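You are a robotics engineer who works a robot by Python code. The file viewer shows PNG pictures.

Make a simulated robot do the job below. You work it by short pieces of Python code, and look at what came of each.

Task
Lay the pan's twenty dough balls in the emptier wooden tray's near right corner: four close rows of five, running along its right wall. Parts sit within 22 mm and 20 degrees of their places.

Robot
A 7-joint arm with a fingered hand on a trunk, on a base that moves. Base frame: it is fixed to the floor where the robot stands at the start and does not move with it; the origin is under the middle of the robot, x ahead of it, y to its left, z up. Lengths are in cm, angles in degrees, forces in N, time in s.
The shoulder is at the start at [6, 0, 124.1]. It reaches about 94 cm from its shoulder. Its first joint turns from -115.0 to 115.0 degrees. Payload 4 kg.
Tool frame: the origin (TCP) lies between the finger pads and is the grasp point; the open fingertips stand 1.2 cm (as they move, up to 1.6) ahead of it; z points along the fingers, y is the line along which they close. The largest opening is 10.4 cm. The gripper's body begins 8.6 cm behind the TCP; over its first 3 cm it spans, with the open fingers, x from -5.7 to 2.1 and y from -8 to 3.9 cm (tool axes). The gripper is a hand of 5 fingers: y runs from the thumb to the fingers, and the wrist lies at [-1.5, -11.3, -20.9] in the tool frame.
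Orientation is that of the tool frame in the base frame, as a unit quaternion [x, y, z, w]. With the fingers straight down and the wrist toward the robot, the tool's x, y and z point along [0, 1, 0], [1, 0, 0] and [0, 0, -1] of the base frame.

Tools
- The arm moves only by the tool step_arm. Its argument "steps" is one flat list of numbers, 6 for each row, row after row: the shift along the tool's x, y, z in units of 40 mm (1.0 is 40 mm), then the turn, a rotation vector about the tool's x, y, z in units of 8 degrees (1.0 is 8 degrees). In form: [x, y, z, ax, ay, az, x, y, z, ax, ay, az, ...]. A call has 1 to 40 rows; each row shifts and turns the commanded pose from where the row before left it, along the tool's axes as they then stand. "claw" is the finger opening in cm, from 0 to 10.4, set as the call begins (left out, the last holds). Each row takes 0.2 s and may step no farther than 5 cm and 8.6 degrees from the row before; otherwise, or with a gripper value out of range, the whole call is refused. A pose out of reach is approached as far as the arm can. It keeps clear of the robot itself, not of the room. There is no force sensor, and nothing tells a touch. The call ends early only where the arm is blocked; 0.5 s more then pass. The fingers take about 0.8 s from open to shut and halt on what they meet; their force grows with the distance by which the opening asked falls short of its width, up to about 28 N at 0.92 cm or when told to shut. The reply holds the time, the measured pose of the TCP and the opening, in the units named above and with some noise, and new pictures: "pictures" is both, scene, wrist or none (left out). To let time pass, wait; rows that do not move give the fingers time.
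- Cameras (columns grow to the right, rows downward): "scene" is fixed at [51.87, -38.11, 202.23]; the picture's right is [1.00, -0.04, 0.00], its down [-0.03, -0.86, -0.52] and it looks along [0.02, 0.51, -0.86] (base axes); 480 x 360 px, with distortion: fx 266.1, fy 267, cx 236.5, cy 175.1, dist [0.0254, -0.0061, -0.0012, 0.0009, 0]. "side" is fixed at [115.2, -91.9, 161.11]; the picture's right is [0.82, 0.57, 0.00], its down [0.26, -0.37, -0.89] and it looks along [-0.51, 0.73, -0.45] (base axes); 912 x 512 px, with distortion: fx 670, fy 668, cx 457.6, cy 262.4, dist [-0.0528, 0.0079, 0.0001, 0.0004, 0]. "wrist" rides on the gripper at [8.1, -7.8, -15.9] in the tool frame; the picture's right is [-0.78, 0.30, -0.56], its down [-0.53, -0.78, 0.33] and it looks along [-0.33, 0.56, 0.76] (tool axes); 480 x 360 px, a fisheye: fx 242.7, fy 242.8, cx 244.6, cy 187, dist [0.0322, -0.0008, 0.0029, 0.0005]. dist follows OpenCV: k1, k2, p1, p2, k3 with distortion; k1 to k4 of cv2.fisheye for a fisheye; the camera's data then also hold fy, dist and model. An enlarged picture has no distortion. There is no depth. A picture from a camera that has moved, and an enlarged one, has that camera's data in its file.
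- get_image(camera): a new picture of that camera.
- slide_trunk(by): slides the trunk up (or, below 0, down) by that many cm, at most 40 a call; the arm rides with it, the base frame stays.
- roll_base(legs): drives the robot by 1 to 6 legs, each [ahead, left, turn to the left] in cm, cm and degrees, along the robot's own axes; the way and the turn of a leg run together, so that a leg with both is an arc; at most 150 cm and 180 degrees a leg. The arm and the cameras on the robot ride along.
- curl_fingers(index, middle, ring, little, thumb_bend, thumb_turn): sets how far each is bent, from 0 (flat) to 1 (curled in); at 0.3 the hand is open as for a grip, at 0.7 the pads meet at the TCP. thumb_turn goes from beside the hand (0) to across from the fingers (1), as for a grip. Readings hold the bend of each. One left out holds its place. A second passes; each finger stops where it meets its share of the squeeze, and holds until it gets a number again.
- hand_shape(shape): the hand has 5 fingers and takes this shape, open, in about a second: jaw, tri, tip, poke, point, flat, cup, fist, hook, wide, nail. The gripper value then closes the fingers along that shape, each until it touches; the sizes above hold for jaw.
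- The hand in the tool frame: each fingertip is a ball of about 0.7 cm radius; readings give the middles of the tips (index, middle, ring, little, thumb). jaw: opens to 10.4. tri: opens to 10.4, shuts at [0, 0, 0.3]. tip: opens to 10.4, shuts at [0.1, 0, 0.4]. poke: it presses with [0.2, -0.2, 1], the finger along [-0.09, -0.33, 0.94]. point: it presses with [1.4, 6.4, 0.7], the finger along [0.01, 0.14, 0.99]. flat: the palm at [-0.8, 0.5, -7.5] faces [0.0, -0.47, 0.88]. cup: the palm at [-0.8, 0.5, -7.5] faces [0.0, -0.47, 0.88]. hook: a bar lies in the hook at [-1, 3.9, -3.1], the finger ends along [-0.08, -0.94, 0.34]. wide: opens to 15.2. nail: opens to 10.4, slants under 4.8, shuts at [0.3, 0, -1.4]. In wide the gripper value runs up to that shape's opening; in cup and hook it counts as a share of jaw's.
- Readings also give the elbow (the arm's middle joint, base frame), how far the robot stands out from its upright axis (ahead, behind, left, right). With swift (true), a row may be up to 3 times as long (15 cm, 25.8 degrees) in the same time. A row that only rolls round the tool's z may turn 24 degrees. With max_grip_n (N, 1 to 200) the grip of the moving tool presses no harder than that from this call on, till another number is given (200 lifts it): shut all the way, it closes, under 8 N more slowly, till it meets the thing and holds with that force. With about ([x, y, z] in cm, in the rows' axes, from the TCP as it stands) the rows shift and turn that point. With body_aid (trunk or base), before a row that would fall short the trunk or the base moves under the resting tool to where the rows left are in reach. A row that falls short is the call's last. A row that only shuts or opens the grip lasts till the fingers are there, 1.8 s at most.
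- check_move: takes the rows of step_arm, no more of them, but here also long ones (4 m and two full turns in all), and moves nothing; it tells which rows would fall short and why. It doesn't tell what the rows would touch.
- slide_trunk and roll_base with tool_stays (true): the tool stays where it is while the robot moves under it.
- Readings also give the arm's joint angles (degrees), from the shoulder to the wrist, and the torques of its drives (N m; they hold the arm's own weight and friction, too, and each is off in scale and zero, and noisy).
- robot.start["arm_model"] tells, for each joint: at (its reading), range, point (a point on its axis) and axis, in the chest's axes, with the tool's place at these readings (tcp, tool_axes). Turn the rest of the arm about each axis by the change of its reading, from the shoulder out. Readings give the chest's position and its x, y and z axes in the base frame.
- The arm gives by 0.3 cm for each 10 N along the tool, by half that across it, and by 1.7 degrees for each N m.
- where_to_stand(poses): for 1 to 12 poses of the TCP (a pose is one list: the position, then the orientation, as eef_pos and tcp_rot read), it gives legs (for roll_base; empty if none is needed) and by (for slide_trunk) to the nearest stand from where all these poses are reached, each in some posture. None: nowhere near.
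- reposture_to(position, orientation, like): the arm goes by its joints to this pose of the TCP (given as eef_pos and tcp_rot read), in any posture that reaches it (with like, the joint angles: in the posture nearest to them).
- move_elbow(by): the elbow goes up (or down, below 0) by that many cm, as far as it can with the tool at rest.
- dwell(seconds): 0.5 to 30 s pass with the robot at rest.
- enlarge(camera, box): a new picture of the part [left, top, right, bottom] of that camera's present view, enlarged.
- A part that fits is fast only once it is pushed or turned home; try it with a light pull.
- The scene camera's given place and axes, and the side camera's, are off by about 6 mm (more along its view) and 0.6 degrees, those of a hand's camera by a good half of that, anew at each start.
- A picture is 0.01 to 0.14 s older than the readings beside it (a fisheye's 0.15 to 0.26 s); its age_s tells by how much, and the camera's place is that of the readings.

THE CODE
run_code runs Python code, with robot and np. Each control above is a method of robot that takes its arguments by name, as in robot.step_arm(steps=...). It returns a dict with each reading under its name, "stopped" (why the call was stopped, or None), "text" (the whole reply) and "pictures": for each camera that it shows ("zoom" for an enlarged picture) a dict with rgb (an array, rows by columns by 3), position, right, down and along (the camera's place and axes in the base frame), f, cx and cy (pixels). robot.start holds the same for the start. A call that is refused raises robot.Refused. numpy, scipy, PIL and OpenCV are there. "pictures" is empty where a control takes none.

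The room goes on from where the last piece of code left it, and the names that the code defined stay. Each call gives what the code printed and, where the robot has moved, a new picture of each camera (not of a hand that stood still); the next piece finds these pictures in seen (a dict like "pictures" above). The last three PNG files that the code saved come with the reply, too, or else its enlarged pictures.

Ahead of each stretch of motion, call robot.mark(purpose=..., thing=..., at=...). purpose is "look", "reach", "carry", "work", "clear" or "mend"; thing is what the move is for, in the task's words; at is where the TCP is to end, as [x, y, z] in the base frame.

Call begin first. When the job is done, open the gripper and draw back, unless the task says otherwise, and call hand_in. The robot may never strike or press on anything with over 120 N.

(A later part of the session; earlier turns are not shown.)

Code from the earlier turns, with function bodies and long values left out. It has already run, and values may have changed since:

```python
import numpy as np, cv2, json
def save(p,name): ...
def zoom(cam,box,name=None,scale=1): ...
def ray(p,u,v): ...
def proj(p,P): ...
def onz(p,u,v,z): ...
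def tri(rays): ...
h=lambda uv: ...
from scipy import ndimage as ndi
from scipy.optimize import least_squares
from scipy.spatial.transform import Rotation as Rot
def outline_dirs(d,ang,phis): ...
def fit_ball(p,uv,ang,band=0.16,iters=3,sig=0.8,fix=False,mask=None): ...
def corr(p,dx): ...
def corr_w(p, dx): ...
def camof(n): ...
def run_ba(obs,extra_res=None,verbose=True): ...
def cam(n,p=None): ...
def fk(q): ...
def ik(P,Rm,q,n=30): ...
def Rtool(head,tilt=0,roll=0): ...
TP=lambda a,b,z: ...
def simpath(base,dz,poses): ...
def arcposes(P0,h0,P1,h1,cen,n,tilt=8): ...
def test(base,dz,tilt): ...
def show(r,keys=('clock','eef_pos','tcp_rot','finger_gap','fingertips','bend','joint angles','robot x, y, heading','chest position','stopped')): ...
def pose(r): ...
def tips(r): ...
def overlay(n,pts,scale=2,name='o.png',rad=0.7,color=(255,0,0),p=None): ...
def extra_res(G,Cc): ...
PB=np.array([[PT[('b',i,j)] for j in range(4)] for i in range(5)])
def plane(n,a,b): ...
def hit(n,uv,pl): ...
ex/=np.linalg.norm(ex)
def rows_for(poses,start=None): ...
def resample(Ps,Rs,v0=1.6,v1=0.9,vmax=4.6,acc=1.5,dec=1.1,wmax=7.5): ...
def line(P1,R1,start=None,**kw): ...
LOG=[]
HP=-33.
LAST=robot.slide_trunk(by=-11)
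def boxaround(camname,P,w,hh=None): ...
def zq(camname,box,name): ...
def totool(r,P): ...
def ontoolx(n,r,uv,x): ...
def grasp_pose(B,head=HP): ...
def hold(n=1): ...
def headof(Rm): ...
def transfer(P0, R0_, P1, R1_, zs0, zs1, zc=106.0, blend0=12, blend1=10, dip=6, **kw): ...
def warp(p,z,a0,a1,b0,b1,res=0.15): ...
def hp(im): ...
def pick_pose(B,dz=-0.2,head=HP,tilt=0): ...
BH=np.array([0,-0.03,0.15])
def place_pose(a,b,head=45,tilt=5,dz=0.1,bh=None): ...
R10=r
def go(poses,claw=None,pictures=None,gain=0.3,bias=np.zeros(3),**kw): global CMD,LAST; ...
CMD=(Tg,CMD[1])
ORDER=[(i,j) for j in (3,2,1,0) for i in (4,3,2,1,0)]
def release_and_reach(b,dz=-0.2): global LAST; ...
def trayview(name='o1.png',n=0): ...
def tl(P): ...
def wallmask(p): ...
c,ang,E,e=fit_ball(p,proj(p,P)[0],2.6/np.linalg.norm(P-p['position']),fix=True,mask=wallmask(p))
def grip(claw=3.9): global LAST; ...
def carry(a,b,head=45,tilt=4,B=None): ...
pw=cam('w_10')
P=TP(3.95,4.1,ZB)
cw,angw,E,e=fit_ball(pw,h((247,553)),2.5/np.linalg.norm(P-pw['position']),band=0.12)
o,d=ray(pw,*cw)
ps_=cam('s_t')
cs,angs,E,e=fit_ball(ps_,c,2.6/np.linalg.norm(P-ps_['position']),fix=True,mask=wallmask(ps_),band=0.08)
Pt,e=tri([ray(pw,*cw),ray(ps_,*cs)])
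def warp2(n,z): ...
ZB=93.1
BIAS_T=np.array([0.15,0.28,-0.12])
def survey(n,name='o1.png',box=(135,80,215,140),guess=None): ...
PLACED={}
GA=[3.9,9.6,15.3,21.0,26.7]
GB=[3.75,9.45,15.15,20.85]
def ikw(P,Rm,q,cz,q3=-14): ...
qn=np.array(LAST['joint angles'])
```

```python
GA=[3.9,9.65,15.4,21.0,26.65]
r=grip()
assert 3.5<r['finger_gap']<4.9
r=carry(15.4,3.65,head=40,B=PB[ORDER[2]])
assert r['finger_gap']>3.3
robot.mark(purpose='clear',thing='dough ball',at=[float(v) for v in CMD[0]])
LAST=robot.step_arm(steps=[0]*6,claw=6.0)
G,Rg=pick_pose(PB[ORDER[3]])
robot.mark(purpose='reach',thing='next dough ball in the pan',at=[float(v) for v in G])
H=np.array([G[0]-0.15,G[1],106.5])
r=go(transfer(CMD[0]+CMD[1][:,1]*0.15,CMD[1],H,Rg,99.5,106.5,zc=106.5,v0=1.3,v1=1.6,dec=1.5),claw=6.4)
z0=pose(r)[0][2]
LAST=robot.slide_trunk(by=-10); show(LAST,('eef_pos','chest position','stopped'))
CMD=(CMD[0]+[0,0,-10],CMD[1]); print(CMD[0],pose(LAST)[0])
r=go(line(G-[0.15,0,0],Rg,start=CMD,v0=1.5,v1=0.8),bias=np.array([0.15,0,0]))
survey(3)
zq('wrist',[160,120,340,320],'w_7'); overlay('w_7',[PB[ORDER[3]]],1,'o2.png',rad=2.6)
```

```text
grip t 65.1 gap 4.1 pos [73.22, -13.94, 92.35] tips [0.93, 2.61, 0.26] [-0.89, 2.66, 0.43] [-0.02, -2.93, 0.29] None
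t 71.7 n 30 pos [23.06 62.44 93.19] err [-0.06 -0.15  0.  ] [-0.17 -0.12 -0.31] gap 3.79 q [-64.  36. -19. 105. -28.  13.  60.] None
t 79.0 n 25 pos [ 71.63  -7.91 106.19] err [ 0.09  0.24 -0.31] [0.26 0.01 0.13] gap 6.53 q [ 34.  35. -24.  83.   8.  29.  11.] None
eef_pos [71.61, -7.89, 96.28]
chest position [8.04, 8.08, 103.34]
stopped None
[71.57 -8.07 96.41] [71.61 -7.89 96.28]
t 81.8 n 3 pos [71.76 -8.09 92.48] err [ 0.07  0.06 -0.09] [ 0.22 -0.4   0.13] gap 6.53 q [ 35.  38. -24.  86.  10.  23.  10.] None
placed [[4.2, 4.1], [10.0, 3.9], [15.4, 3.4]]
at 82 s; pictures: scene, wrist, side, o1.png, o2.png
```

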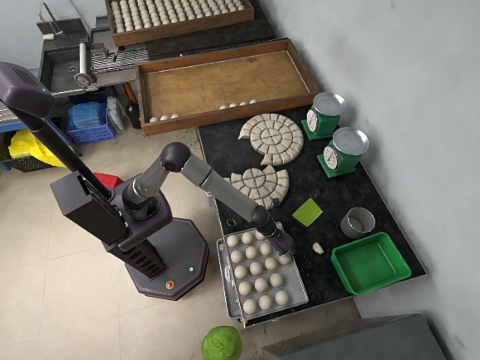

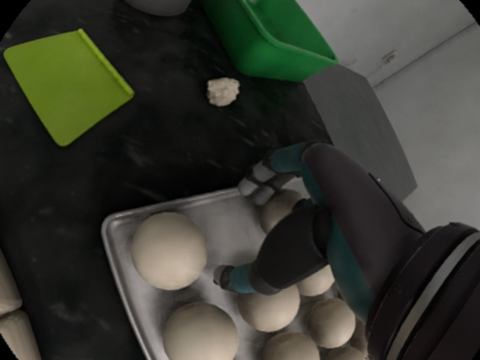

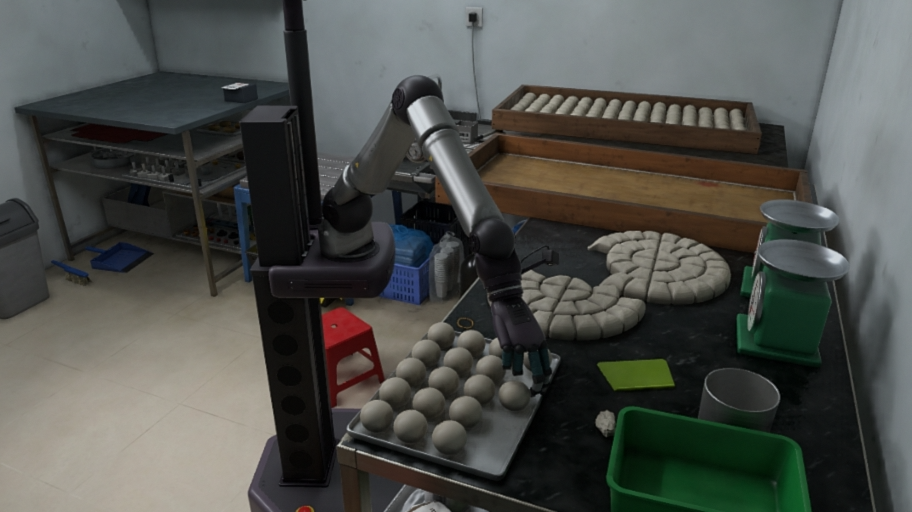

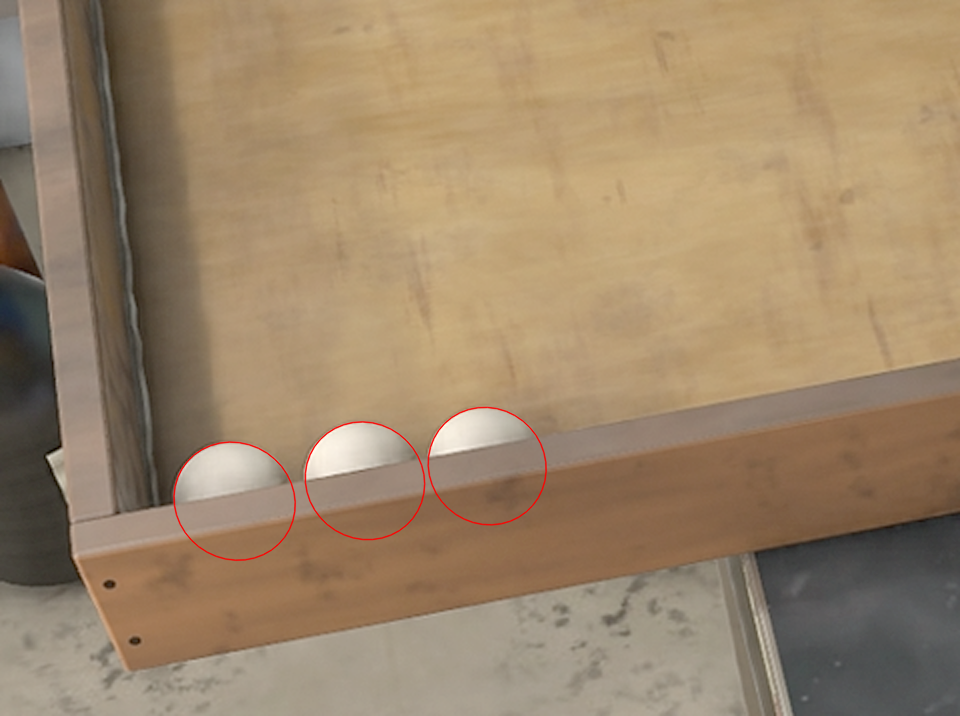

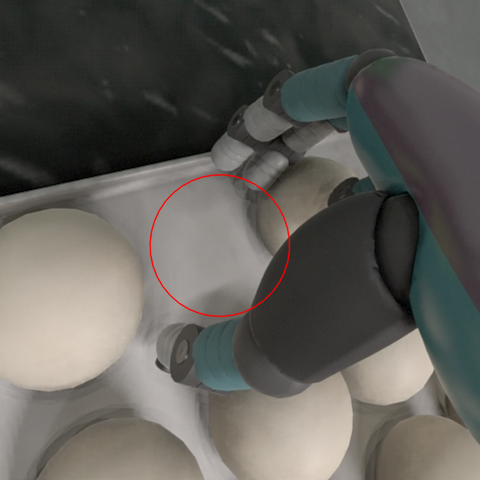

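```python
rest=[PB[b] for b in ORDER[3:]]
zq('side',[420,320,580,440],'d_12'); overlay('d_12',rest,1,'o1.png',rad=2.6)
zq('scene',[218,215,318,315],'s_12'); overlay('s_12',rest,2,'o2.png',rad=2.6)
zq('wrist',[100,150,380,360],'w_12'); overlay('w_12',rest[:2]+[PB[b] for b in [(0,2),(1,2),(2,2),(3,2)]],2,'o3.png',rad=2.6)
for r in LOG[-6:]: print(r['clock'],r['eef_pos'],r['finger_gap'],r['joint angles'])
```

```text
56.1 [17.55, 61.65, 93.26] 3.84 [-75.1, 35.8, -23.6, 107.9, -30.6, 14.6, 69.3]
63.6 [73.37, -13.97, 92.55] 6.49 [47.4, 50.8, -14.5, 79.4, 11.7, 14.4, 4.0]
65.1 [73.22, -13.94, 92.35] 4.1 [47.4, 51.0, -14.4, 79.3, 11.7, 14.3, 3.9]
71.7 [23.06, 62.44, 93.19] 3.79 [-64.0, 36.5, -19.4, 105.2, -28.3, 13.3, 59.6]
79.0 [71.63, -7.91, 106.19] 6.53 [34.4, 34.7, -24.4, 83.4, 8.2, 28.6, 10.8]
81.8 [71.76, -8.09, 92.48] 6.53 [35.2, 37.9, -23.5, 85.6, 10.3, 22.9, 9.5]
at 82 s; pictures: o1.png, o2.png, o3.png
```

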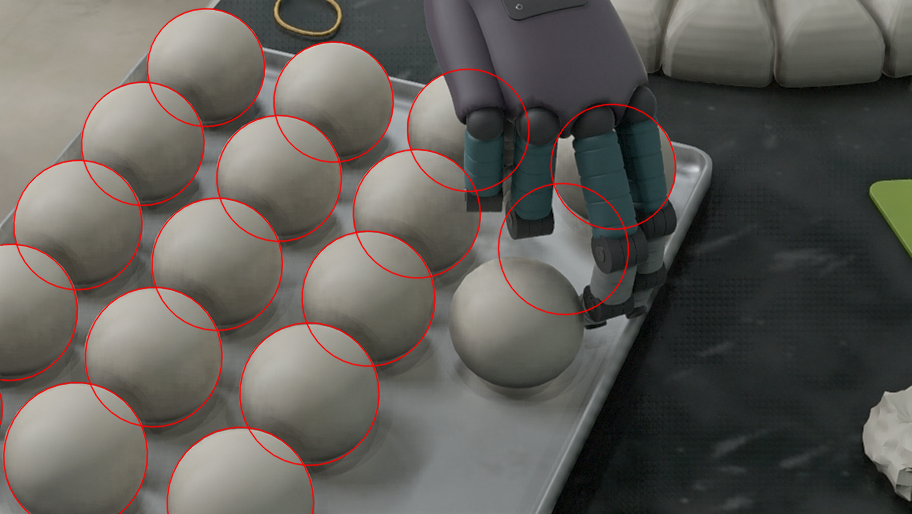

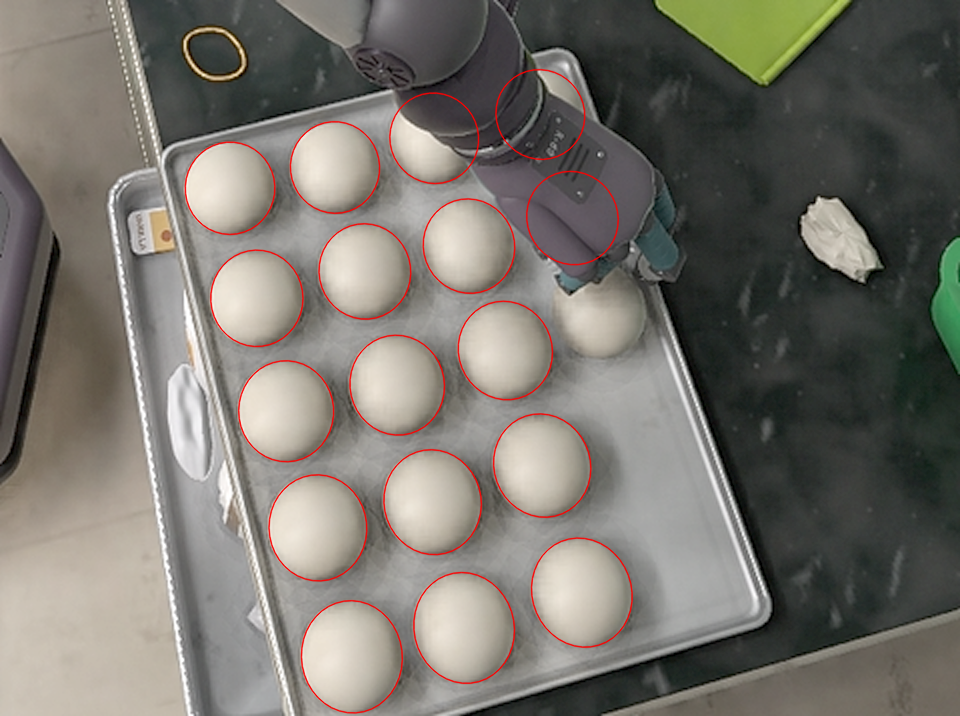

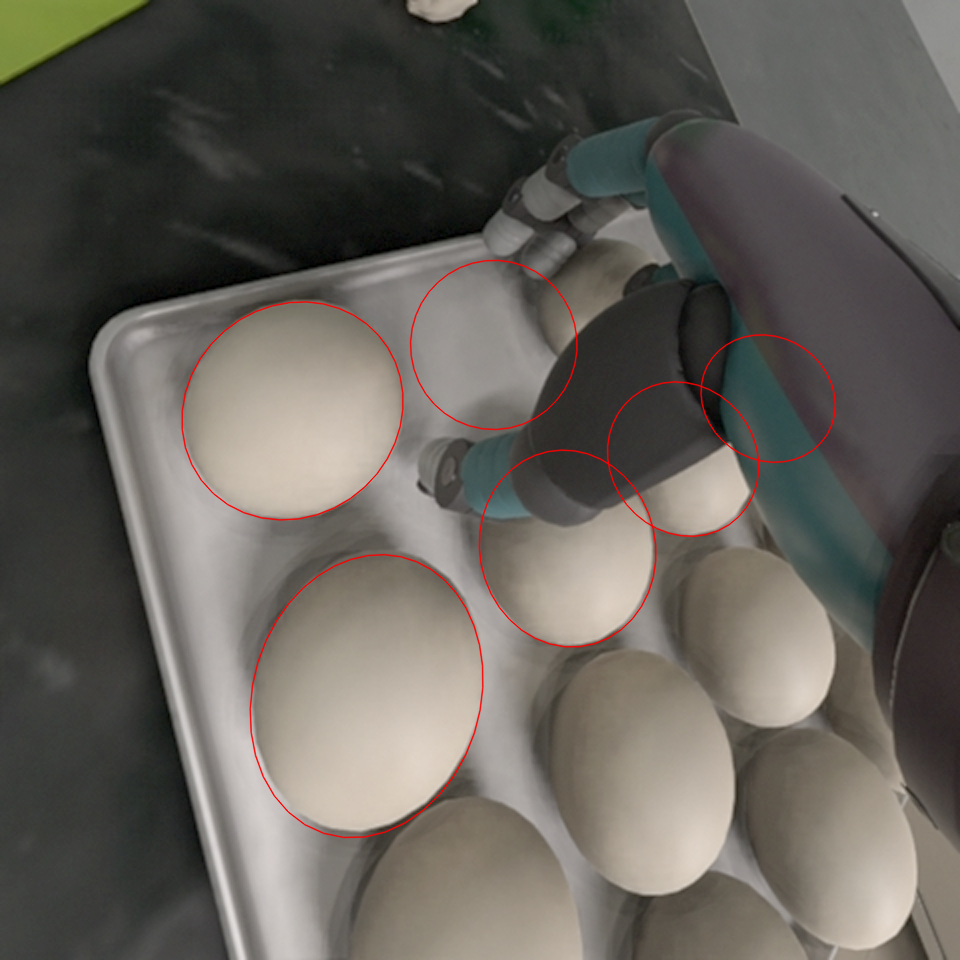

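```python
pd=cam('d_12'); P=np.array([72.3,-13.2,92.42])
c1,a1,E,e=fit_ball(pd,(516,322),2.6/np.linalg.norm(P-pd['position']),band=0.1); print(onz(pd,*c1,92.42),np.sin(a1)*np.linalg.norm(P-pd['position']),e)
pS=cam('s_12'); c2,a2,E,e=fit_ball(pS,h((598,311)),2.6/np.linalg.norm(P-pS['position']),band=0.1,fix=True,mask=lambda q:(q[:,1]>147)*1.0); print(onz(pS,*c2,92.42),e)
Pn,e=tri([ray(pd,*c1),ray(pS,*c2)]); print(Pn,e)
PB[1,3]=onz(pd,*c1,92.42)
for hd in (-33,-40,-48,-55):
    Rm=Rtool(hd); th=PB[1,3]+Rm@[0,-4,0]
    print(hd,[round(float(np.linalg.norm((th-PB[b])[:2])-3.3),2) for b in [(1,2),(2,2),(0,3)]])
```

```text
[ 72.55 -13.3   92.42] 2.5726444967652986 0.010189885529328143
[ 72.76 -13.06  92.42] 0.00622676090394057
[ 72.64 -13.17  92.43] [0.15, 0.15]
-33 [0.66, 1.45, 5.99]
-40 [0.79, 1.94, 5.56]
-48 [1.07, 2.47, 5.12]
-55 [1.4, 2.93, 4.8]
at 82 s; pictures: none, as the robot has not moved
```

```python
PB[1,3]=[72.6,-13.23,92.42]
G,Rg=pick_pose(PB[1,3],head=-36)
robot.mark(purpose='mend',thing='shifted dough ball',at=[float(v) for v in G])
BIAS_P=np.array([0.15,0,-0.03])
def hop(P0,R0_,P1,R1_,zs,zc):
    t=np.linspace(0,1,30)[:,None]
    A=np.array([*P0[:2],zs]);Bq=np.array([*P0[:2],zc]);Cq=np.array([*P1[:2],zc]);D=np.array([*P1[:2],zs])
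    mid=(1-t)**3*A+3*t*(1-t)**2*Bq+3*t*t*(1-t)*Cq+t**3*D
    rv=Rot.from_matrix(R1_@R0_.T).as_rotvec(); s=3*t[:,0]**2-2*t[:,0]**3
    return resample([P0,*mid,P1],[R0_]+[Rot.from_rotvec(rv*x).as_matrix()@R0_ for x in s]+[R1_],v0=1.4,v1=0.8,vmax=2.2)
r=go(hop(*CMD,G-BIAS_P,Rg,96.0,98.5),bias=BIAS_P)
def inhand_check(B,name='o2.png'):
    zq('wrist',[160,120,340,320],'w_7'); p=cam('w_7'); d=np.linalg.norm(B-p['position'])
    cx,cy=proj(p,B)[0]
    m=lambda q:(~((q[:,0]>245)&(q[:,1]>215)))*1.0
    c,ang,E,e=fit_ball(p,(cx,cy),np.arcsin(2.57/d),band=0.18,fix=True,mask=m)
    Pm=onz(p,*c,92.42)
    x,y=int(c[0]),int(c[1]); col=p['rgb'][y-20:y+20,x-20:x+20].reshape(-1,3).mean(0); warm=(col[0]-col[2])/col[0]
    print('ball in tool frame',totool(LAST,Pm),'warm',round(warm,2),'fit',round(e,3))
    overlay('w_7',[Pm],1,name,rad=2.6); return totool(LAST,Pm),warm
inhand_check(PB[1,3])
```

```text
t 84.0 n 8 pos [ 72.49 -13.16  92.39] err [-0.11  0.07 -0.18] [ 0.05  0.15 -0.1 ] gap 6.54 q [ 40.  42. -23.  79.  12.  26.   8.] None
ball in tool frame [-0.05  0.11 -0.03] warm 0.2 fit 0.007
at 84 s; pictures: scene, wrist, side, o2.png
```

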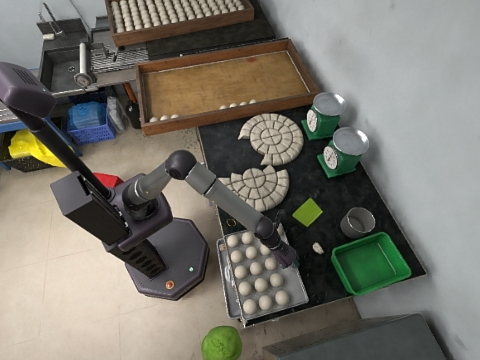

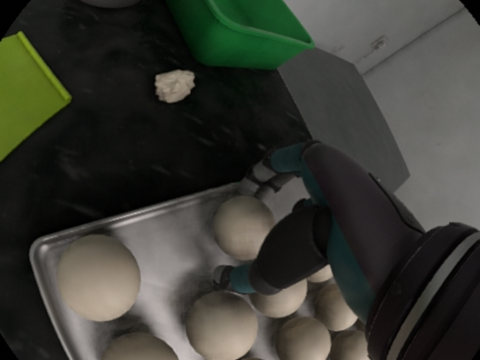

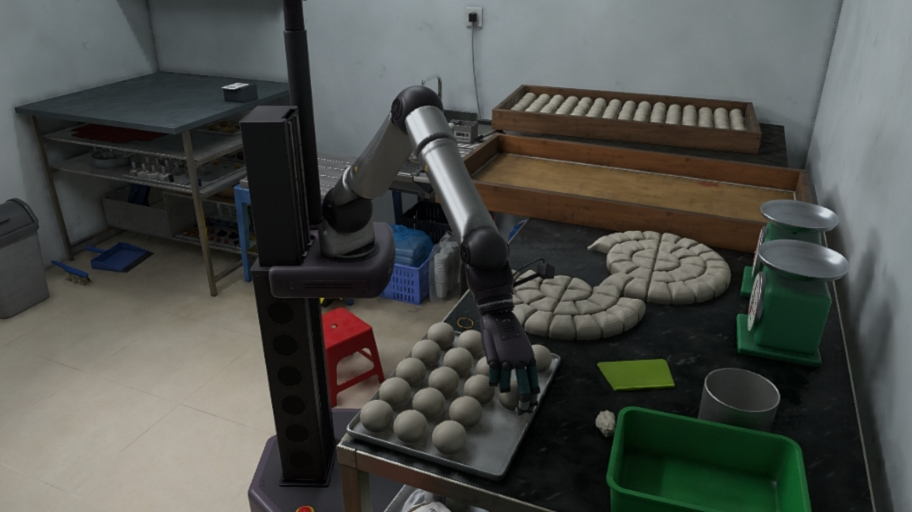

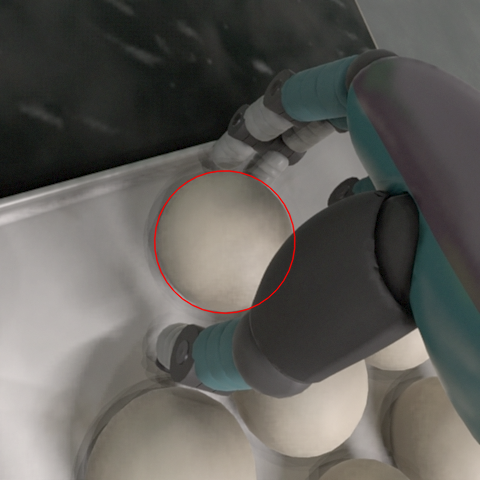

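```python
def carry(a,b,head=45,tilt=3,B=None):
    bh=BH.copy()
    if B is not None: bh[2]=0.5*(totool(LAST,B)[2]+0.15)
    Tg,Rt=place_pose(a,b,head,tilt,dz=0.05,bh=bh)
    robot.mark(purpose='carry',thing='dough ball',at=[float(v) for v in Tg])
    ps=transfer(*CMD,Tg-BIAS_T,Rt,98.5,100.5,zc=105,v0=0.9,acc=1.2,v1=0.7,dec=0.9)
    return go(ps,bias=BIAS_T)
def pan_check(k0,name='o3.png'):
    zq('scene',[218,215,318,315],'s_p'); p=cam('s_p'); bad=[]
    im=p['rgb'].astype(float); warm=ndi.gaussian_filter((im[...,0]-im[...,2])/(im[...,0]+1),1.0)
    worst=0
    for b in ORDER[k0:]:
        d=PB[b]-p['position']; L=np.linalg.norm(d); ph=np.linspace(0,2*np.pi,36,endpoint=False)
        q=proj(p,p['position']+50*outline_dirs(d/L,np.full(36,2.1/L),ph))
        w=ndi.map_coordinates(warm,[q[:,1],q[:,0]],order=1); fr=(w>0.06).mean()
        c,ang,E,e=fit_ball(p,proj(p,PB[b])[0],2.55/L,fix=True,band=0.2)
        off=np.linalg.norm(onz(p,*c,92.42)-PB[b]); worst=max(worst,off)
        if fr<0.9 or off>0.45: bad.append((b,round(fr,2),round(off,2)))
    overlay('s_p',[PB[b] for b in ORDER[k0:]],1,name,rad=2.6)
    print('pan check: worst',round(worst,2),'bad',bad); return bad
def release_and_reach(b,dz=-0.2,head=HP):
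    global LAST
    G,Rg=pick_pose(PB[b],dz,head)
    robot.mark(purpose='clear',thing='dough ball',at=[float(v) for v in CMD[0]])
    LAST=robot.step_arm(steps=[0]*6,claw=6.0)
    robot.mark(purpose='reach',thing='next dough ball in the pan',at=[float(v) for v in G])
    ps=transfer(CMD[0]+CMD[1][:,1]*0.15,CMD[1],G-BIAS_P,Rg,99.5,97.5,zc=104,v0=1.3,v1=0.8)
    return go(ps,claw=6.4,bias=BIAS_P)
r=grip(); assert 3.5<r['finger_gap']<4.9
r=carry(21.0,3.7,head=40,tilt=4,B=PB[1,3]); assert r['finger_gap']>3.3
bad=pan_check(4)
if not bad:
    r=release_and_reach(ORDER[4]); survey(4); inhand_check(PB[ORDER[4]])
```

```text
grip t 85.5 gap 4.06 pos [72.48, -13.16, 92.36] tips [0.92, 2.43, 0.38] [-0.84, 2.6, 0.31] [-0.02, -2.95, 0.27] None
t 91.7 n 29 pos [28.45 63.7  93.11] err [-0.14 -0.1  -0.08] [-0.06 -0.15 -0.21] gap 3.75 q [-44.  27.  -2.  98. -27.  28.  46.] None
pan check: worst 0.27 bad []
t 100.1 n 25 pos [70.47 -1.67 92.63] err [-0.09  0.27  0.06] [0.15 0.21 0.23] gap 6.32 q [ 25.  35. -27.  91.   2.  22.  23.] None
placed [[4.2, 4.1], [9.9, 3.9], [15.1, 3.4], [20.8, 3.5]]
ball in tool frame [-0.02  0.1   0.21] warm 0.19 fit 0.004
at 100 s; pictures: scene, wrist, side, o3.png, o1.png, o2.png
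```

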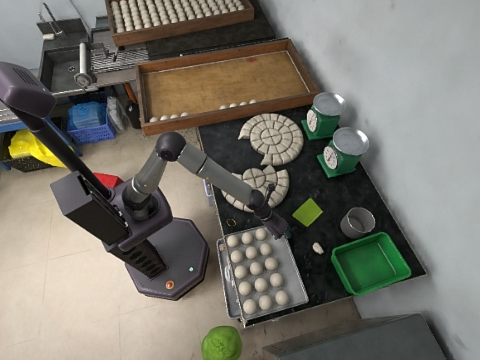

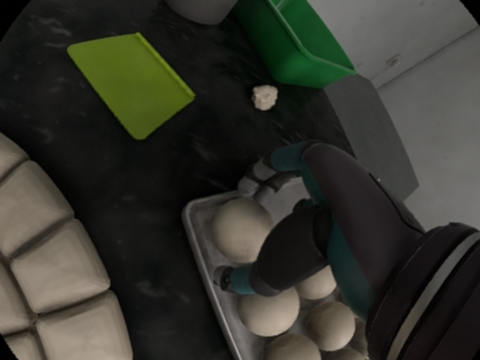

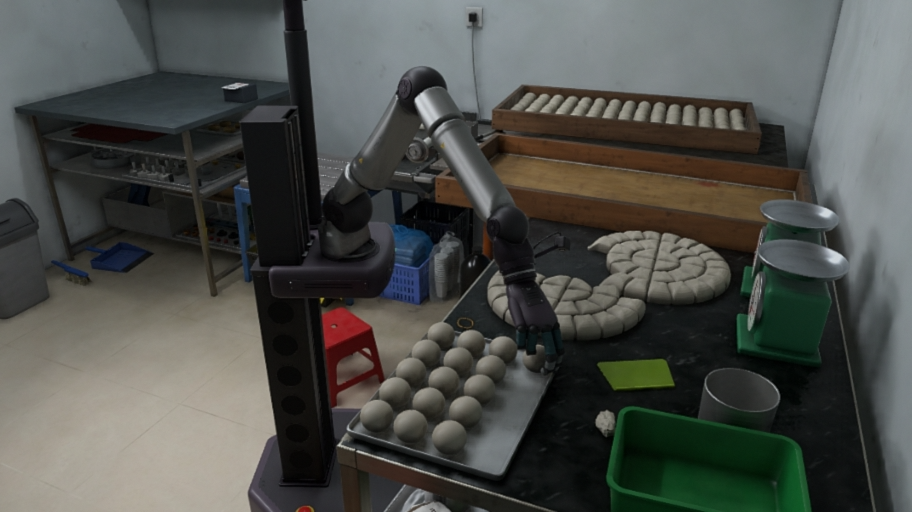

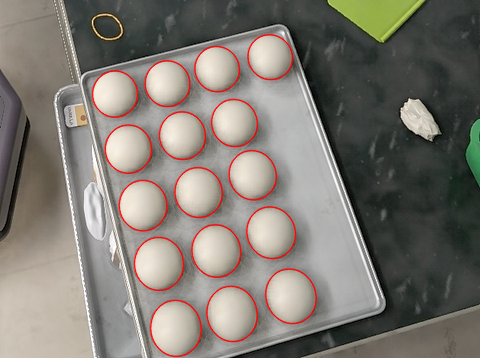

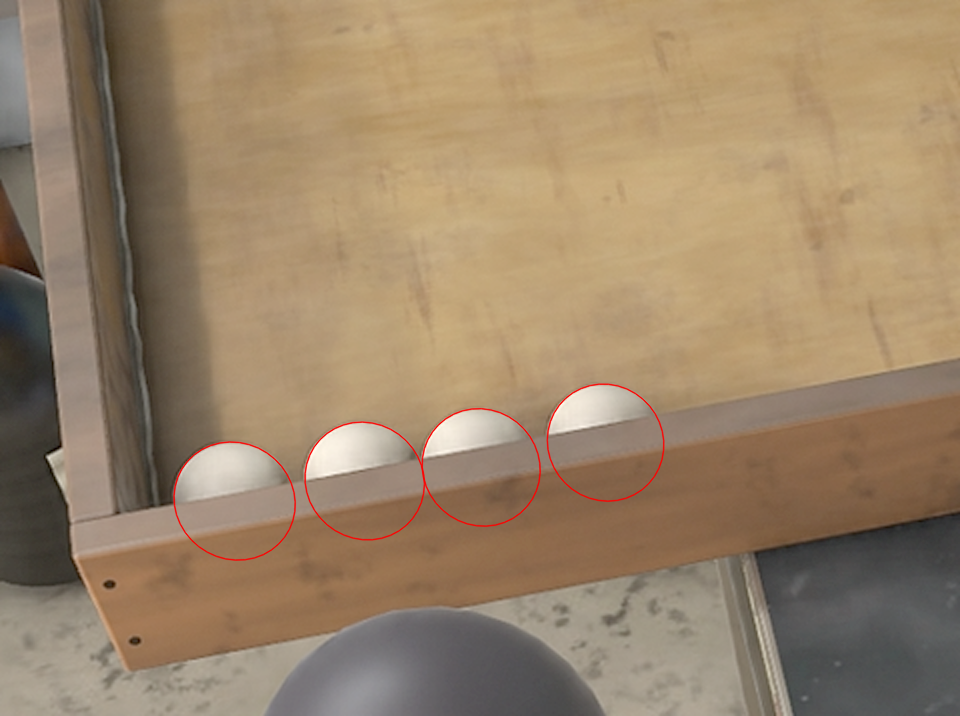

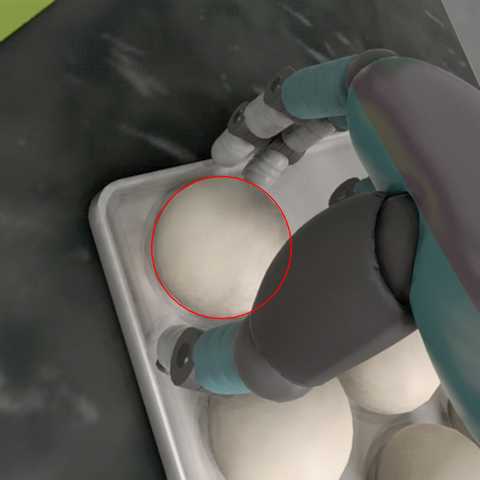

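```python
GA=[3.9,9.6,15.25,20.9,26.6]; GB=[3.75,9.5,15.15,20.85]
BIAS_T=np.array([0.08,0.2,-0.14]); BIAS_P=np.array([0.08,0.08,-0.03])
def carry(a,b,head=45,tilt=3,B=None):
    bh=BH.copy(); f=np.array(LAST['fingertips']); bh[1]=0.7*((f[0,1]+f[1,1])/2+0.14+f[4,1])/2
    if B is not None: bh[2]=0.5*(totool(LAST,B)[2]+0.15)
    Tg,Rt=place_pose(a,b,head,tilt,dz=0.05,bh=bh)
    robot.mark(purpose='carry',thing='dough ball',at=[float(v) for v in Tg])
    ps=transfer(*CMD,Tg-BIAS_T,Rt,98.5,100.5,zc=105,v0=0.9,acc=1.2,v1=0.7,dec=0.9)
    return go(ps,bias=BIAS_T)
def release_and_reach(b,dz=-0.2,head=HP):
    global LAST
    G,Rg=pick_pose(PB[b],dz,head)
    robot.mark(purpose='clear',thing='dough ball',at=[float(v) for v in CMD[0]])
    LAST=robot.step_arm(steps=[0]*6,claw=5.8)
    robot.mark(purpose='reach',thing='next dough ball in the pan',at=[float(v) for v in G])
    ps=transfer(CMD[0]+CMD[1][:,1]*0.15,CMD[1],G-BIAS_P,Rg,99.5,97.5,zc=104,v0=1.3,v1=0.8)
    return go(ps,claw=6.3,bias=BIAS_P)
def cycle(k,a=None,b=None):
    print('--- ball',k+1)
    i,j=k%5,k//5
    a=GA[i] if a is None else a; b=GB[j] if b is None else b
    if i>0: a=max(a,PLACED[k-1][0]+5.5)
    if j>0: b=max(b,PLACED[k-5][1]+5.5)
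    print('target',round(a,2),round(b,2))
    r=grip(); assert 3.5<r['finger_gap']<4.9
    r=carry(a,b,head=44 if j==0 else 45,tilt=4 if (i==0 or j==0) else 1,B=PB[ORDER[k]]); assert r['finger_gap']>3.3
    if k==19: return False
    if pan_check(k+1): return False
    release_and_reach(ORDER[k+1]); PLACED[k]=np.array([a,b]); survey(k+1)
    m,w=inhand_check(PB[ORDER[k+1]])
    return w>0.12 and np.linalg.norm(m[:2])<0.55 and abs(m[2]-0.15)<0.4
for k in (4,5):
    if not cycle(k): print('STOP at',k); break
```

```text
--- ball 5
target 26.6 3.75
grip t 101.6 gap 4.35 pos [70.47, -1.69, 92.63] tips [0.97, 2.71, 0.39] [-0.85, 2.87, 0.32] [-0.02, -2.79, 0.18] None
t 107.2 n 25 pos [34.17 65.   93.03] err [ 0.16  0.04 -0.3 ] [-0.3   0.06 -0.22] gap 4.14 q [-34.  31.   1.  91. -17.  27.  26.] None
pan check: worst 0.11 bad []
t 116.2 n 31 pos [ 70.05 -27.68  92.57] err [0.34 0.11 0.  ] [ 0.1   0.05 -0.03] gap 6.18 q [ 63.  48. -14.  66.  22.  31. -17.] None
placed [[4.2, 4.1], [10.0, 3.9], [15.1, 3.4], [20.8, 3.4], [26.8, 3.6]]
ball in tool frame [-0.16 -0.19  0.15] warm 0.2 fit 0.003
--- ball 6
target 3.9 9.61
grip t 117.7 gap 4.22 pos [70.05, -27.69, 92.55] tips [0.89, 2.63, 0.41] [-0.92, 2.79, 0.29] [0.02, -2.89, 0.26] None
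t 125.6 n 37 pos [10.44 66.04 93.07] err [-0.18  0.01 -0.22] [-0.23 -0.15  0.24] gap 3.82 q [-63.  28.   1.  95. -38.  36.  68.] None
pan check: worst 0.1 bad []
t 133.8 n 33 pos [ 68.41 -21.57  92.58] err [ 0.03 -0.11  0.01] [ 0.05  0.16 -0.18] gap 6.29 q [ 56.  40. -16.  79.  20.  25. -13.] None
placed [[4.2, 4.1], [10.0, 3.9], [15.1, 3.4], [20.8, 3.5], [26.8, 3.6], [4.0, 9.5]]
ball in tool frame [ 0.21 -0.08  0.16] warm 0.19 fit 0.003
at 134 s; pictures: scene, wrist, side, o3.png, o1.png, o2.png
```

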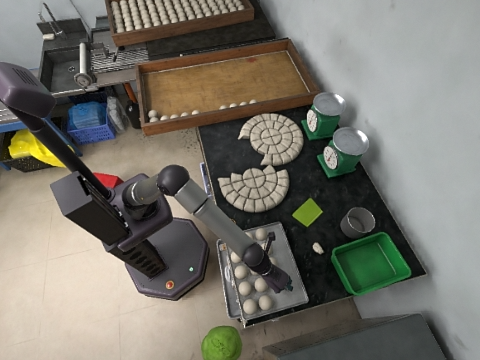

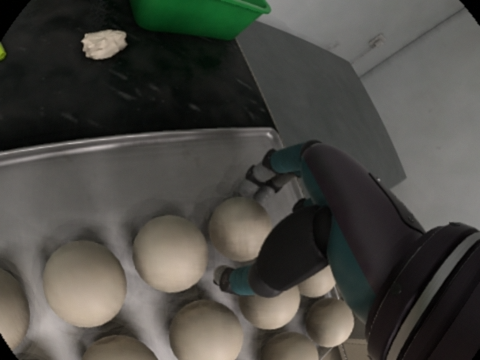

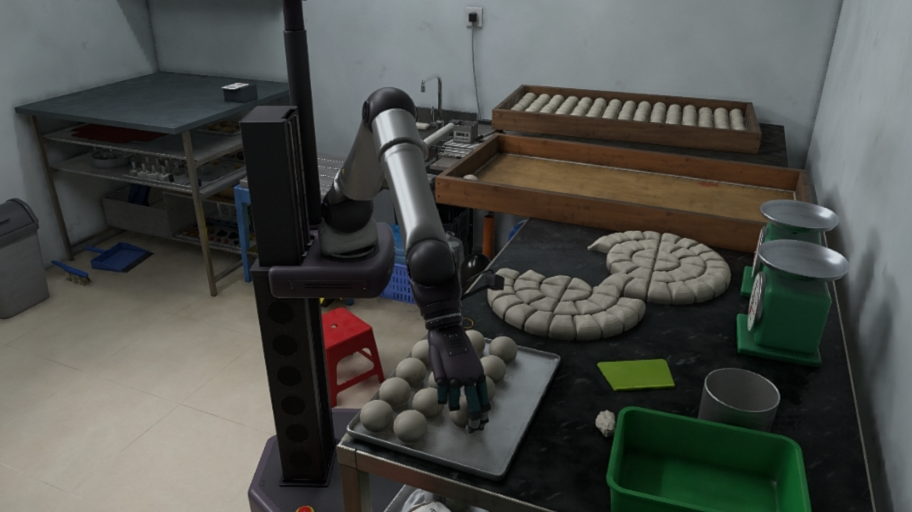

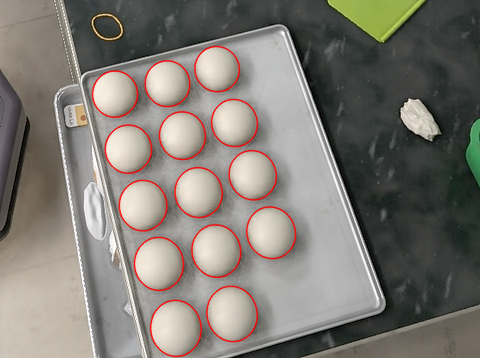

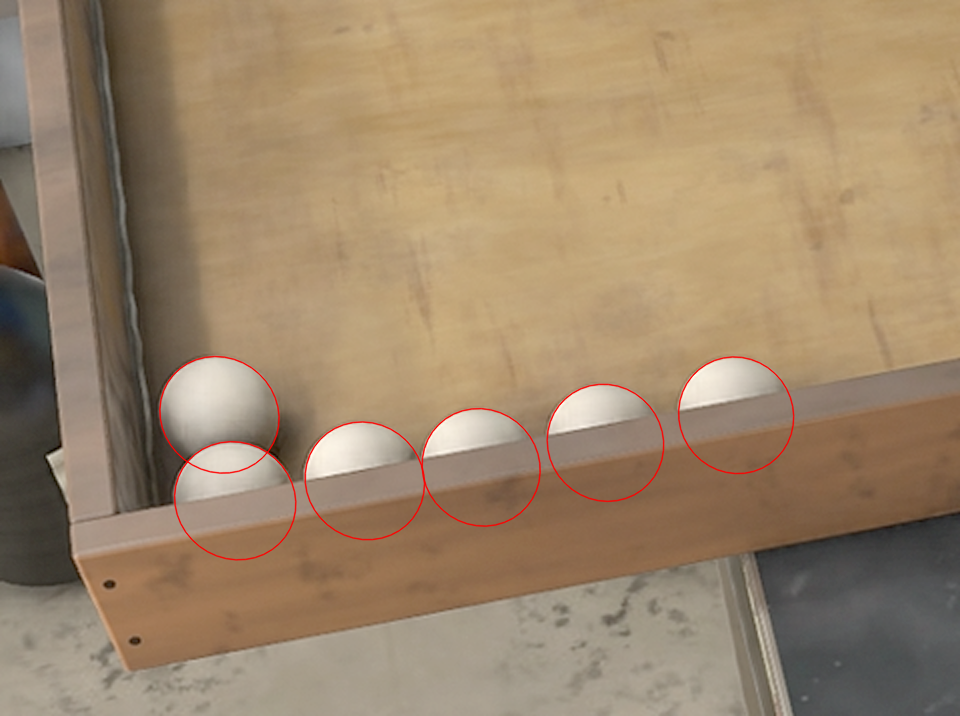

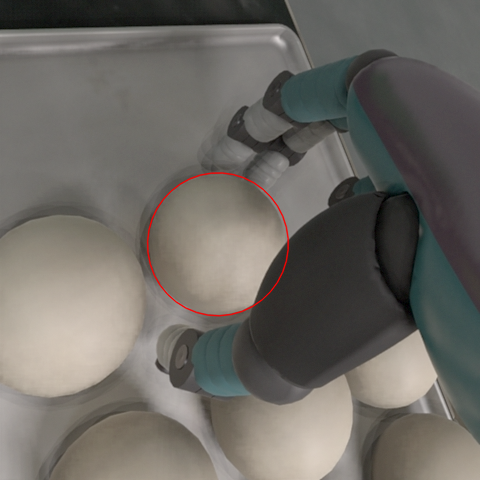

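```python
def grid_ok(n):
    dev=[np.linalg.norm(PLACED[k]-np.array([GA[k%5],GB[k//5]])) for k in range(n)]
    print('max dev',round(max(dev),2)); return max(dev)<0.8
for k in (6,7,8,9):
    if not (cycle(k) and grid_ok(k+1)): print('STOP at',k); break
```

```text
--- ball 7
target 9.6 9.5
grip t 135.1 gap 4.13 pos [68.44, -21.58, 92.55] tips [0.94, 2.75, 0.36] [-0.9, 2.99, 0.48] [-0.02, -2.8, 0.38] None
t 142.4 n 34 pos [16.18 66.96 93.05] err [ 0.01 -0.07 -0.24] [-0.29 -0.33  0.01] gap 3.82 q [-59.  28.  -1.  96. -39.  31.  65.] None
pan check: worst 0.1 bad []
t 151.7 n 31 pos [ 67.08 -15.52  92.34] err [ 0.04 -0.16 -0.23] [ 0.1   0.05 -0.03] gap 6.45 q [ 47.  35. -19.  89.  18.  21.  -7.] None
placed [[4.2, 4.1], [10.0, 3.9], [15.1, 3.4], [20.8, 3.4], [26.8, 3.6], [4.0, 9.5], [9.6, 9.5]]
ball in tool frame [ 0.2  -0.09 -0.08] warm 0.19 fit 0.004
max dev 0.47
--- ball 8
target 15.25 9.5
grip t 153.2 gap 4.04 pos [67.09, -15.52, 92.31] tips [0.96, 2.53, 0.36] [-0.95, 2.63, 0.39] [-0.02, -2.86, 0.27] None
t 160.0 n 31 pos [21.75 68.24 92.79] err [-0.01 -0.06 -0.38] [0.06 0.05 0.01] gap 3.77 q [-52.  30.  -2.  94. -34.  28.  54.] None
pan check: worst 0.1 bad []
t 169.0 n 28 pos [65.54 -9.53 92.38] err [-0.04 -0.02 -0.19] [ 0.06 -0.36 -0.13] gap 6.17 q [ 38.  30. -23.  98.  12.  18.   3.] None
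placed [[4.2, 4.1], [10.0, 3.9], [15.1, 3.4], [20.8, 3.4], [26.8, 3.6], [4.0, 9.5], [9.6, 9.5], [15.1, 9.4]]
ball in tool frame [ 0.1   0.02 -0.04] warm 0.2 fit 0.005
max dev 0.47
--- ball 9
target 20.9 9.5
grip t 170.2 gap 4.26 pos [65.52, -9.54, 92.35] tips [0.87, 2.87, 0.35] [-0.94, 2.83, 0.31] [0.06, -2.81, 0.27] None
t 176.4 n 29 pos [27.23 69.32 93.18] err [ 0.   -0.06 -0.01] [-0.15 -0.25  0.12] gap 3.8 q [-46.  32.  -1.  89. -27.  27.  42.] None
pan check: worst 0.1 bad []
t 184.4 n 26 pos [64.14 -3.36 92.45] err [-0.02 -0.24 -0.12] [-0.2  -0.11 -0.13] gap 6.3 q [ 24.  27. -29. 104.   1.  17.  19.] None
placed [[4.2, 4.1], [10.0, 3.9], [15.1, 3.4], [20.8, 3.5], [26.8, 3.6], [4.0, 9.5], [9.6, 9.5], [15.1, 9.4], [20.9, 9.7]]
ball in tool frame [ 0.36 -0.1   0.03] warm 0.18 fit 0.006
max dev 0.47
--- ball 10
target 26.6 9.5
grip t 185.8 gap 4.07 pos [64.14, -3.35, 92.42] tips [0.79, 2.66, 0.34] [-0.87, 2.67, 0.38] [0.04, -2.88, 0.25] None
t 192.5 n 27 pos [32.86 70.59 93.06] err [ 0.01 -0.05 -0.16] [-0.19  0.    0.01] gap 3.88 q [-39.  36.  -0.  83. -20.  27.  31.] None
pan check: worst 0.1 bad []
t 200.5 n 32 pos [ 63.52 -29.51  92.5 ] err [ 0.13 -0.3  -0.08] [-0.16  0.05  0.13] gap 6.42 q [ 69.  41. -11.  77.  26.  28. -28.] None
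placed [[4.2, 4.1], [10.0, 3.9], [15.1, 3.4], [20.8, 3.5], [26.8, 3.6], [4.0, 9.5], [9.6, 9.5], [15.1, 9.4], [20.9, 9.7], [26.4, 9.5]]
ball in tool frame [ 0.23 -0.18  0.08] warm 0.19 fit 0.003
max dev 0.47
at 200 s; pictures: scene, wrist, side, o3.png, o1.png, o2.png
```

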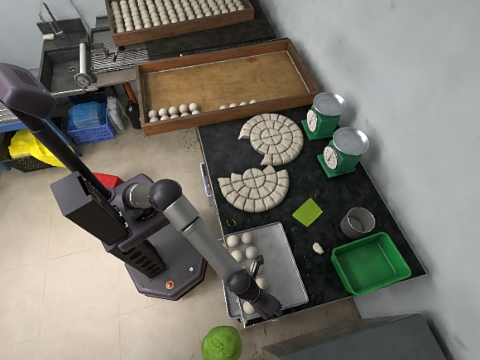

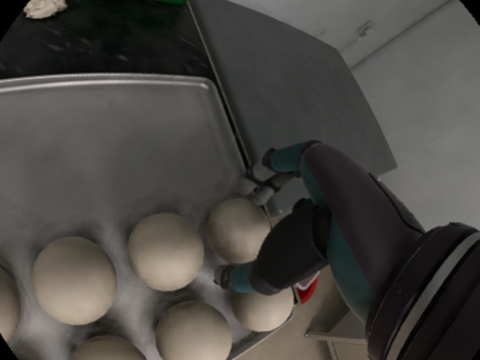

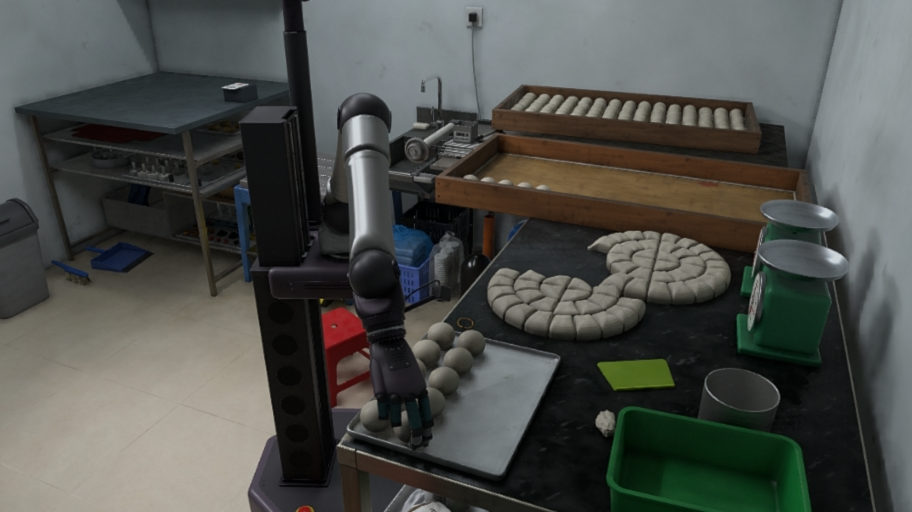

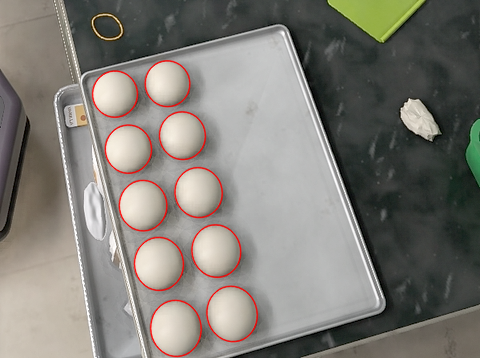

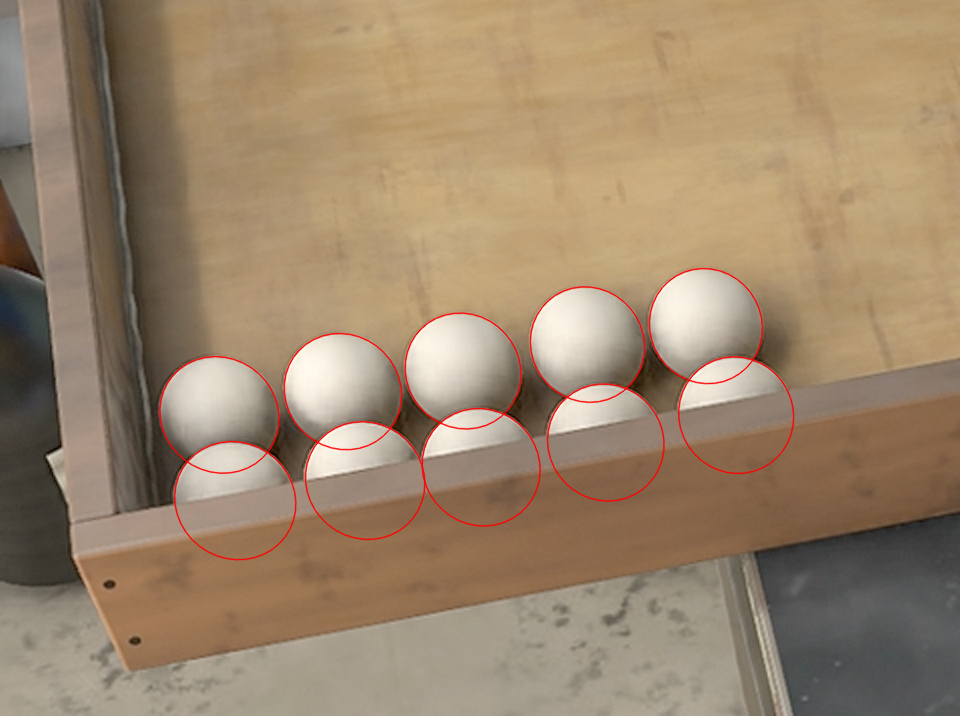

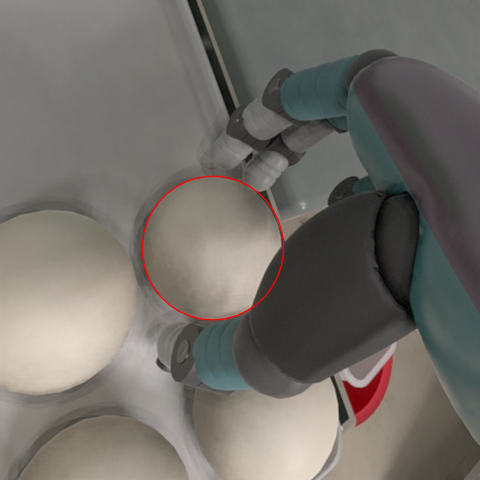

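```python
BIAS_P=np.array([0.1,-0.05,-0.08]); BIAS_T=np.array([0.08,0.18,-0.2])
for k in (10,11,12,13,14):
    if not (cycle(k) and grid_ok(k+1)): print('STOP at',k); break
```

```text
--- ball 11
target 3.9 15.15
grip t 202.6 gap 3.99 pos [63.34, -29.36, 92.47] tips [0.96, 2.69, 0.41] [-0.8, 2.6, 0.23] [-0.08, -2.73, 0.31] None
t 211.7 n 38 pos [ 9.36 71.4  93.08] err [-0.09 -0.02 -0.17] [ 0.09  0.1  -0.03] gap 3.8 q [-64.  36.   0.  83. -34.  41.  64.] None
pan check: worst 0.09 bad []
t 221.0 n 35 pos [ 62.49 -22.8   92.51] err [ 0.19  0.25 -0.05] [ 0.11 -0.2   0.13] gap 6.49 q [ 61.  34. -14.  89.  26.  22. -24.] None
placed [[4.2, 4.1], [10.0, 3.9], [15.1, 3.4], [20.8, 3.5], [26.9, 3.6], [4.0, 9.5], [9.6, 9.5], [15.1, 9.4], [20.9, 9.7], [26.4, 9.5], [3.7, 15.5]]
ball in tool frame [-0.23  0.09  0.09] warm 0.2 fit 0.004
max dev 0.47
--- ball 12
target 9.6 15.15
grip t 222.5 gap 3.88 pos [62.59, -22.57, 92.5] tips [0.9, 2.4, 0.4] [-0.84, 2.68, 0.35] [0.01, -3.02, 0.35] None
t 230.8 n 35 pos [15.12 72.58 93.29] err [ 0.02 -0.13  0.02] [ 0.28 -0.02  0.12] gap 3.75 q [-60.  36.  -2.  84. -35.  35.  60.] None
pan check: worst 0.09 bad []
t 239.6 n 32 pos [ 60.94 -16.64  92.81] err [0.06 0.32 0.24] [ 0.11 -0.2  -0.03] gap 6.4 q [ 52.  28. -18.  99.  24.  18. -19.] None
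placed [[4.2, 4.1], [10.0, 3.9], [15.1, 3.4], [20.8, 3.5], [26.9, 3.6], [4.0, 9.5], [9.6, 9.5], [15.1, 9.4], [20.9, 9.7], [26.4, 9.5], [3.7, 15.5], [9.9, 14.8]]
ball in tool frame [-0.29  0.12  0.39] warm 0.19 fit 0.005
max dev 0.48
--- ball 13
target 15.39 15.15
grip t 241.1 gap 4.06 pos [60.92, -16.64, 92.77] tips [0.94, 2.39, 0.42] [-0.86, 2.53, 0.39] [0.01, -2.94, 0.32] None
t 247.9 n 32 pos [20.64 73.96 93.51] err [-0.13  0.04  0.11] [0.06 0.05 0.23] gap 3.71 q [-54.  37.  -2.  80. -30.  33.  50.] None
pan check: worst 0.09 bad []
t 256.6 n 29 pos [ 59.56 -10.65  92.55] err [ 0.02  0.04 -0.01] [-0.05 -0.16  0.13] gap 6.15 q [ 40.  23. -24. 108.  17.  14.  -7.] None
placed [[4.2, 4.1], [10.0, 3.9], [15.1, 3.4], [20.8, 3.5], [26.8, 3.6], [4.0, 9.5], [9.6, 9.5], [15.1, 9.5], [20.9, 9.7], [26.4, 9.5], [3.7, 15.5], [9.9, 14.8], [15.4, 15.0]]
ball in tool frame [0.01 0.23 0.13] warm 0.2 fit 0.004
max dev 0.48
--- ball 14
target 20.93 15.17
grip t 258.2 gap 4.17 pos [59.48, -10.58, 92.44] tips [0.89, 2.71, 0.39] [-0.93, 2.95, 0.4] [0.0, -2.83, 0.28] None
t 265.2 n 30 pos [26.06 74.95 93.31] err [-0.03  0.01  0.07] [ 0.13 -0.1  -0.35] gap 3.82 q [-48.  40.  -2.  76. -24.  33.  42.] None
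pan check: worst 0.09 bad []
t 273.3 n 27 pos [58.28 -4.41 92.52] err [ 0.06  0.22 -0.05] [ 0.16 -0.05  0.23] gap 6.36 q [ 25.  20. -31. 114.   4.  13.  12.] None
placed [[4.2, 4.1], [10.0, 3.9], [15.1, 3.4], [20.8, 3.5], [26.8, 3.6], [4.0, 9.5], [9.6, 9.5], [15.1, 9.5], [20.9, 9.7], [26.4, 9.5], [3.7, 15.5], [9.9, 14.8], [15.4, 15.0], [21.0, 15.0]]
ball in tool frame [-0.14  0.07  0.1 ] warm 0.18 fit 0.007
max dev 0.48
--- ball 15
target 26.6 15.15
grip t 274.6 gap 4.47 pos [58.29, -4.35, 92.36] tips [0.99, 2.8, 0.28] [-0.79, 3.07, 0.38] [0.09, -2.68, 0.19] None
t 281.1 n 28 pos [31.69 76.14 93.11] err [ 0.1   0.11 -0.09] [ 0.02 -0.07 -0.1 ] gap 3.9 q [-42.  44.  -1.  70. -19.  33.  31.] None
pan check: worst 0.09 bad []
t 289.4 n 34 pos [ 57.77 -30.38  92.45] err [ 0.29 -0.07 -0.12] [ 0.11 -0.2   0.13] gap 6.16 q [ 75.  36.  -9.  85.  32.  26. -39.] None
placed [[4.2, 4.1], [10.0, 3.9], [15.1, 3.4], [20.8, 3.5], [26.8, 3.6], [4.0, 9.5], [9.6, 9.5], [15.1, 9.5], [20.9, 9.7], [26.5, 9.5], [3.7, 15.5], [9.9, 14.8], [15.4, 15.0], [21.0, 15.0], [26.9, 15.0]]
ball in tool frame [ 0.1  -0.39  0.03] warm 0.19 fit 0.004
max dev 0.48
at 289 s; pictures: scene, wrist, side, o3.png, o1.png, o2.png
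```

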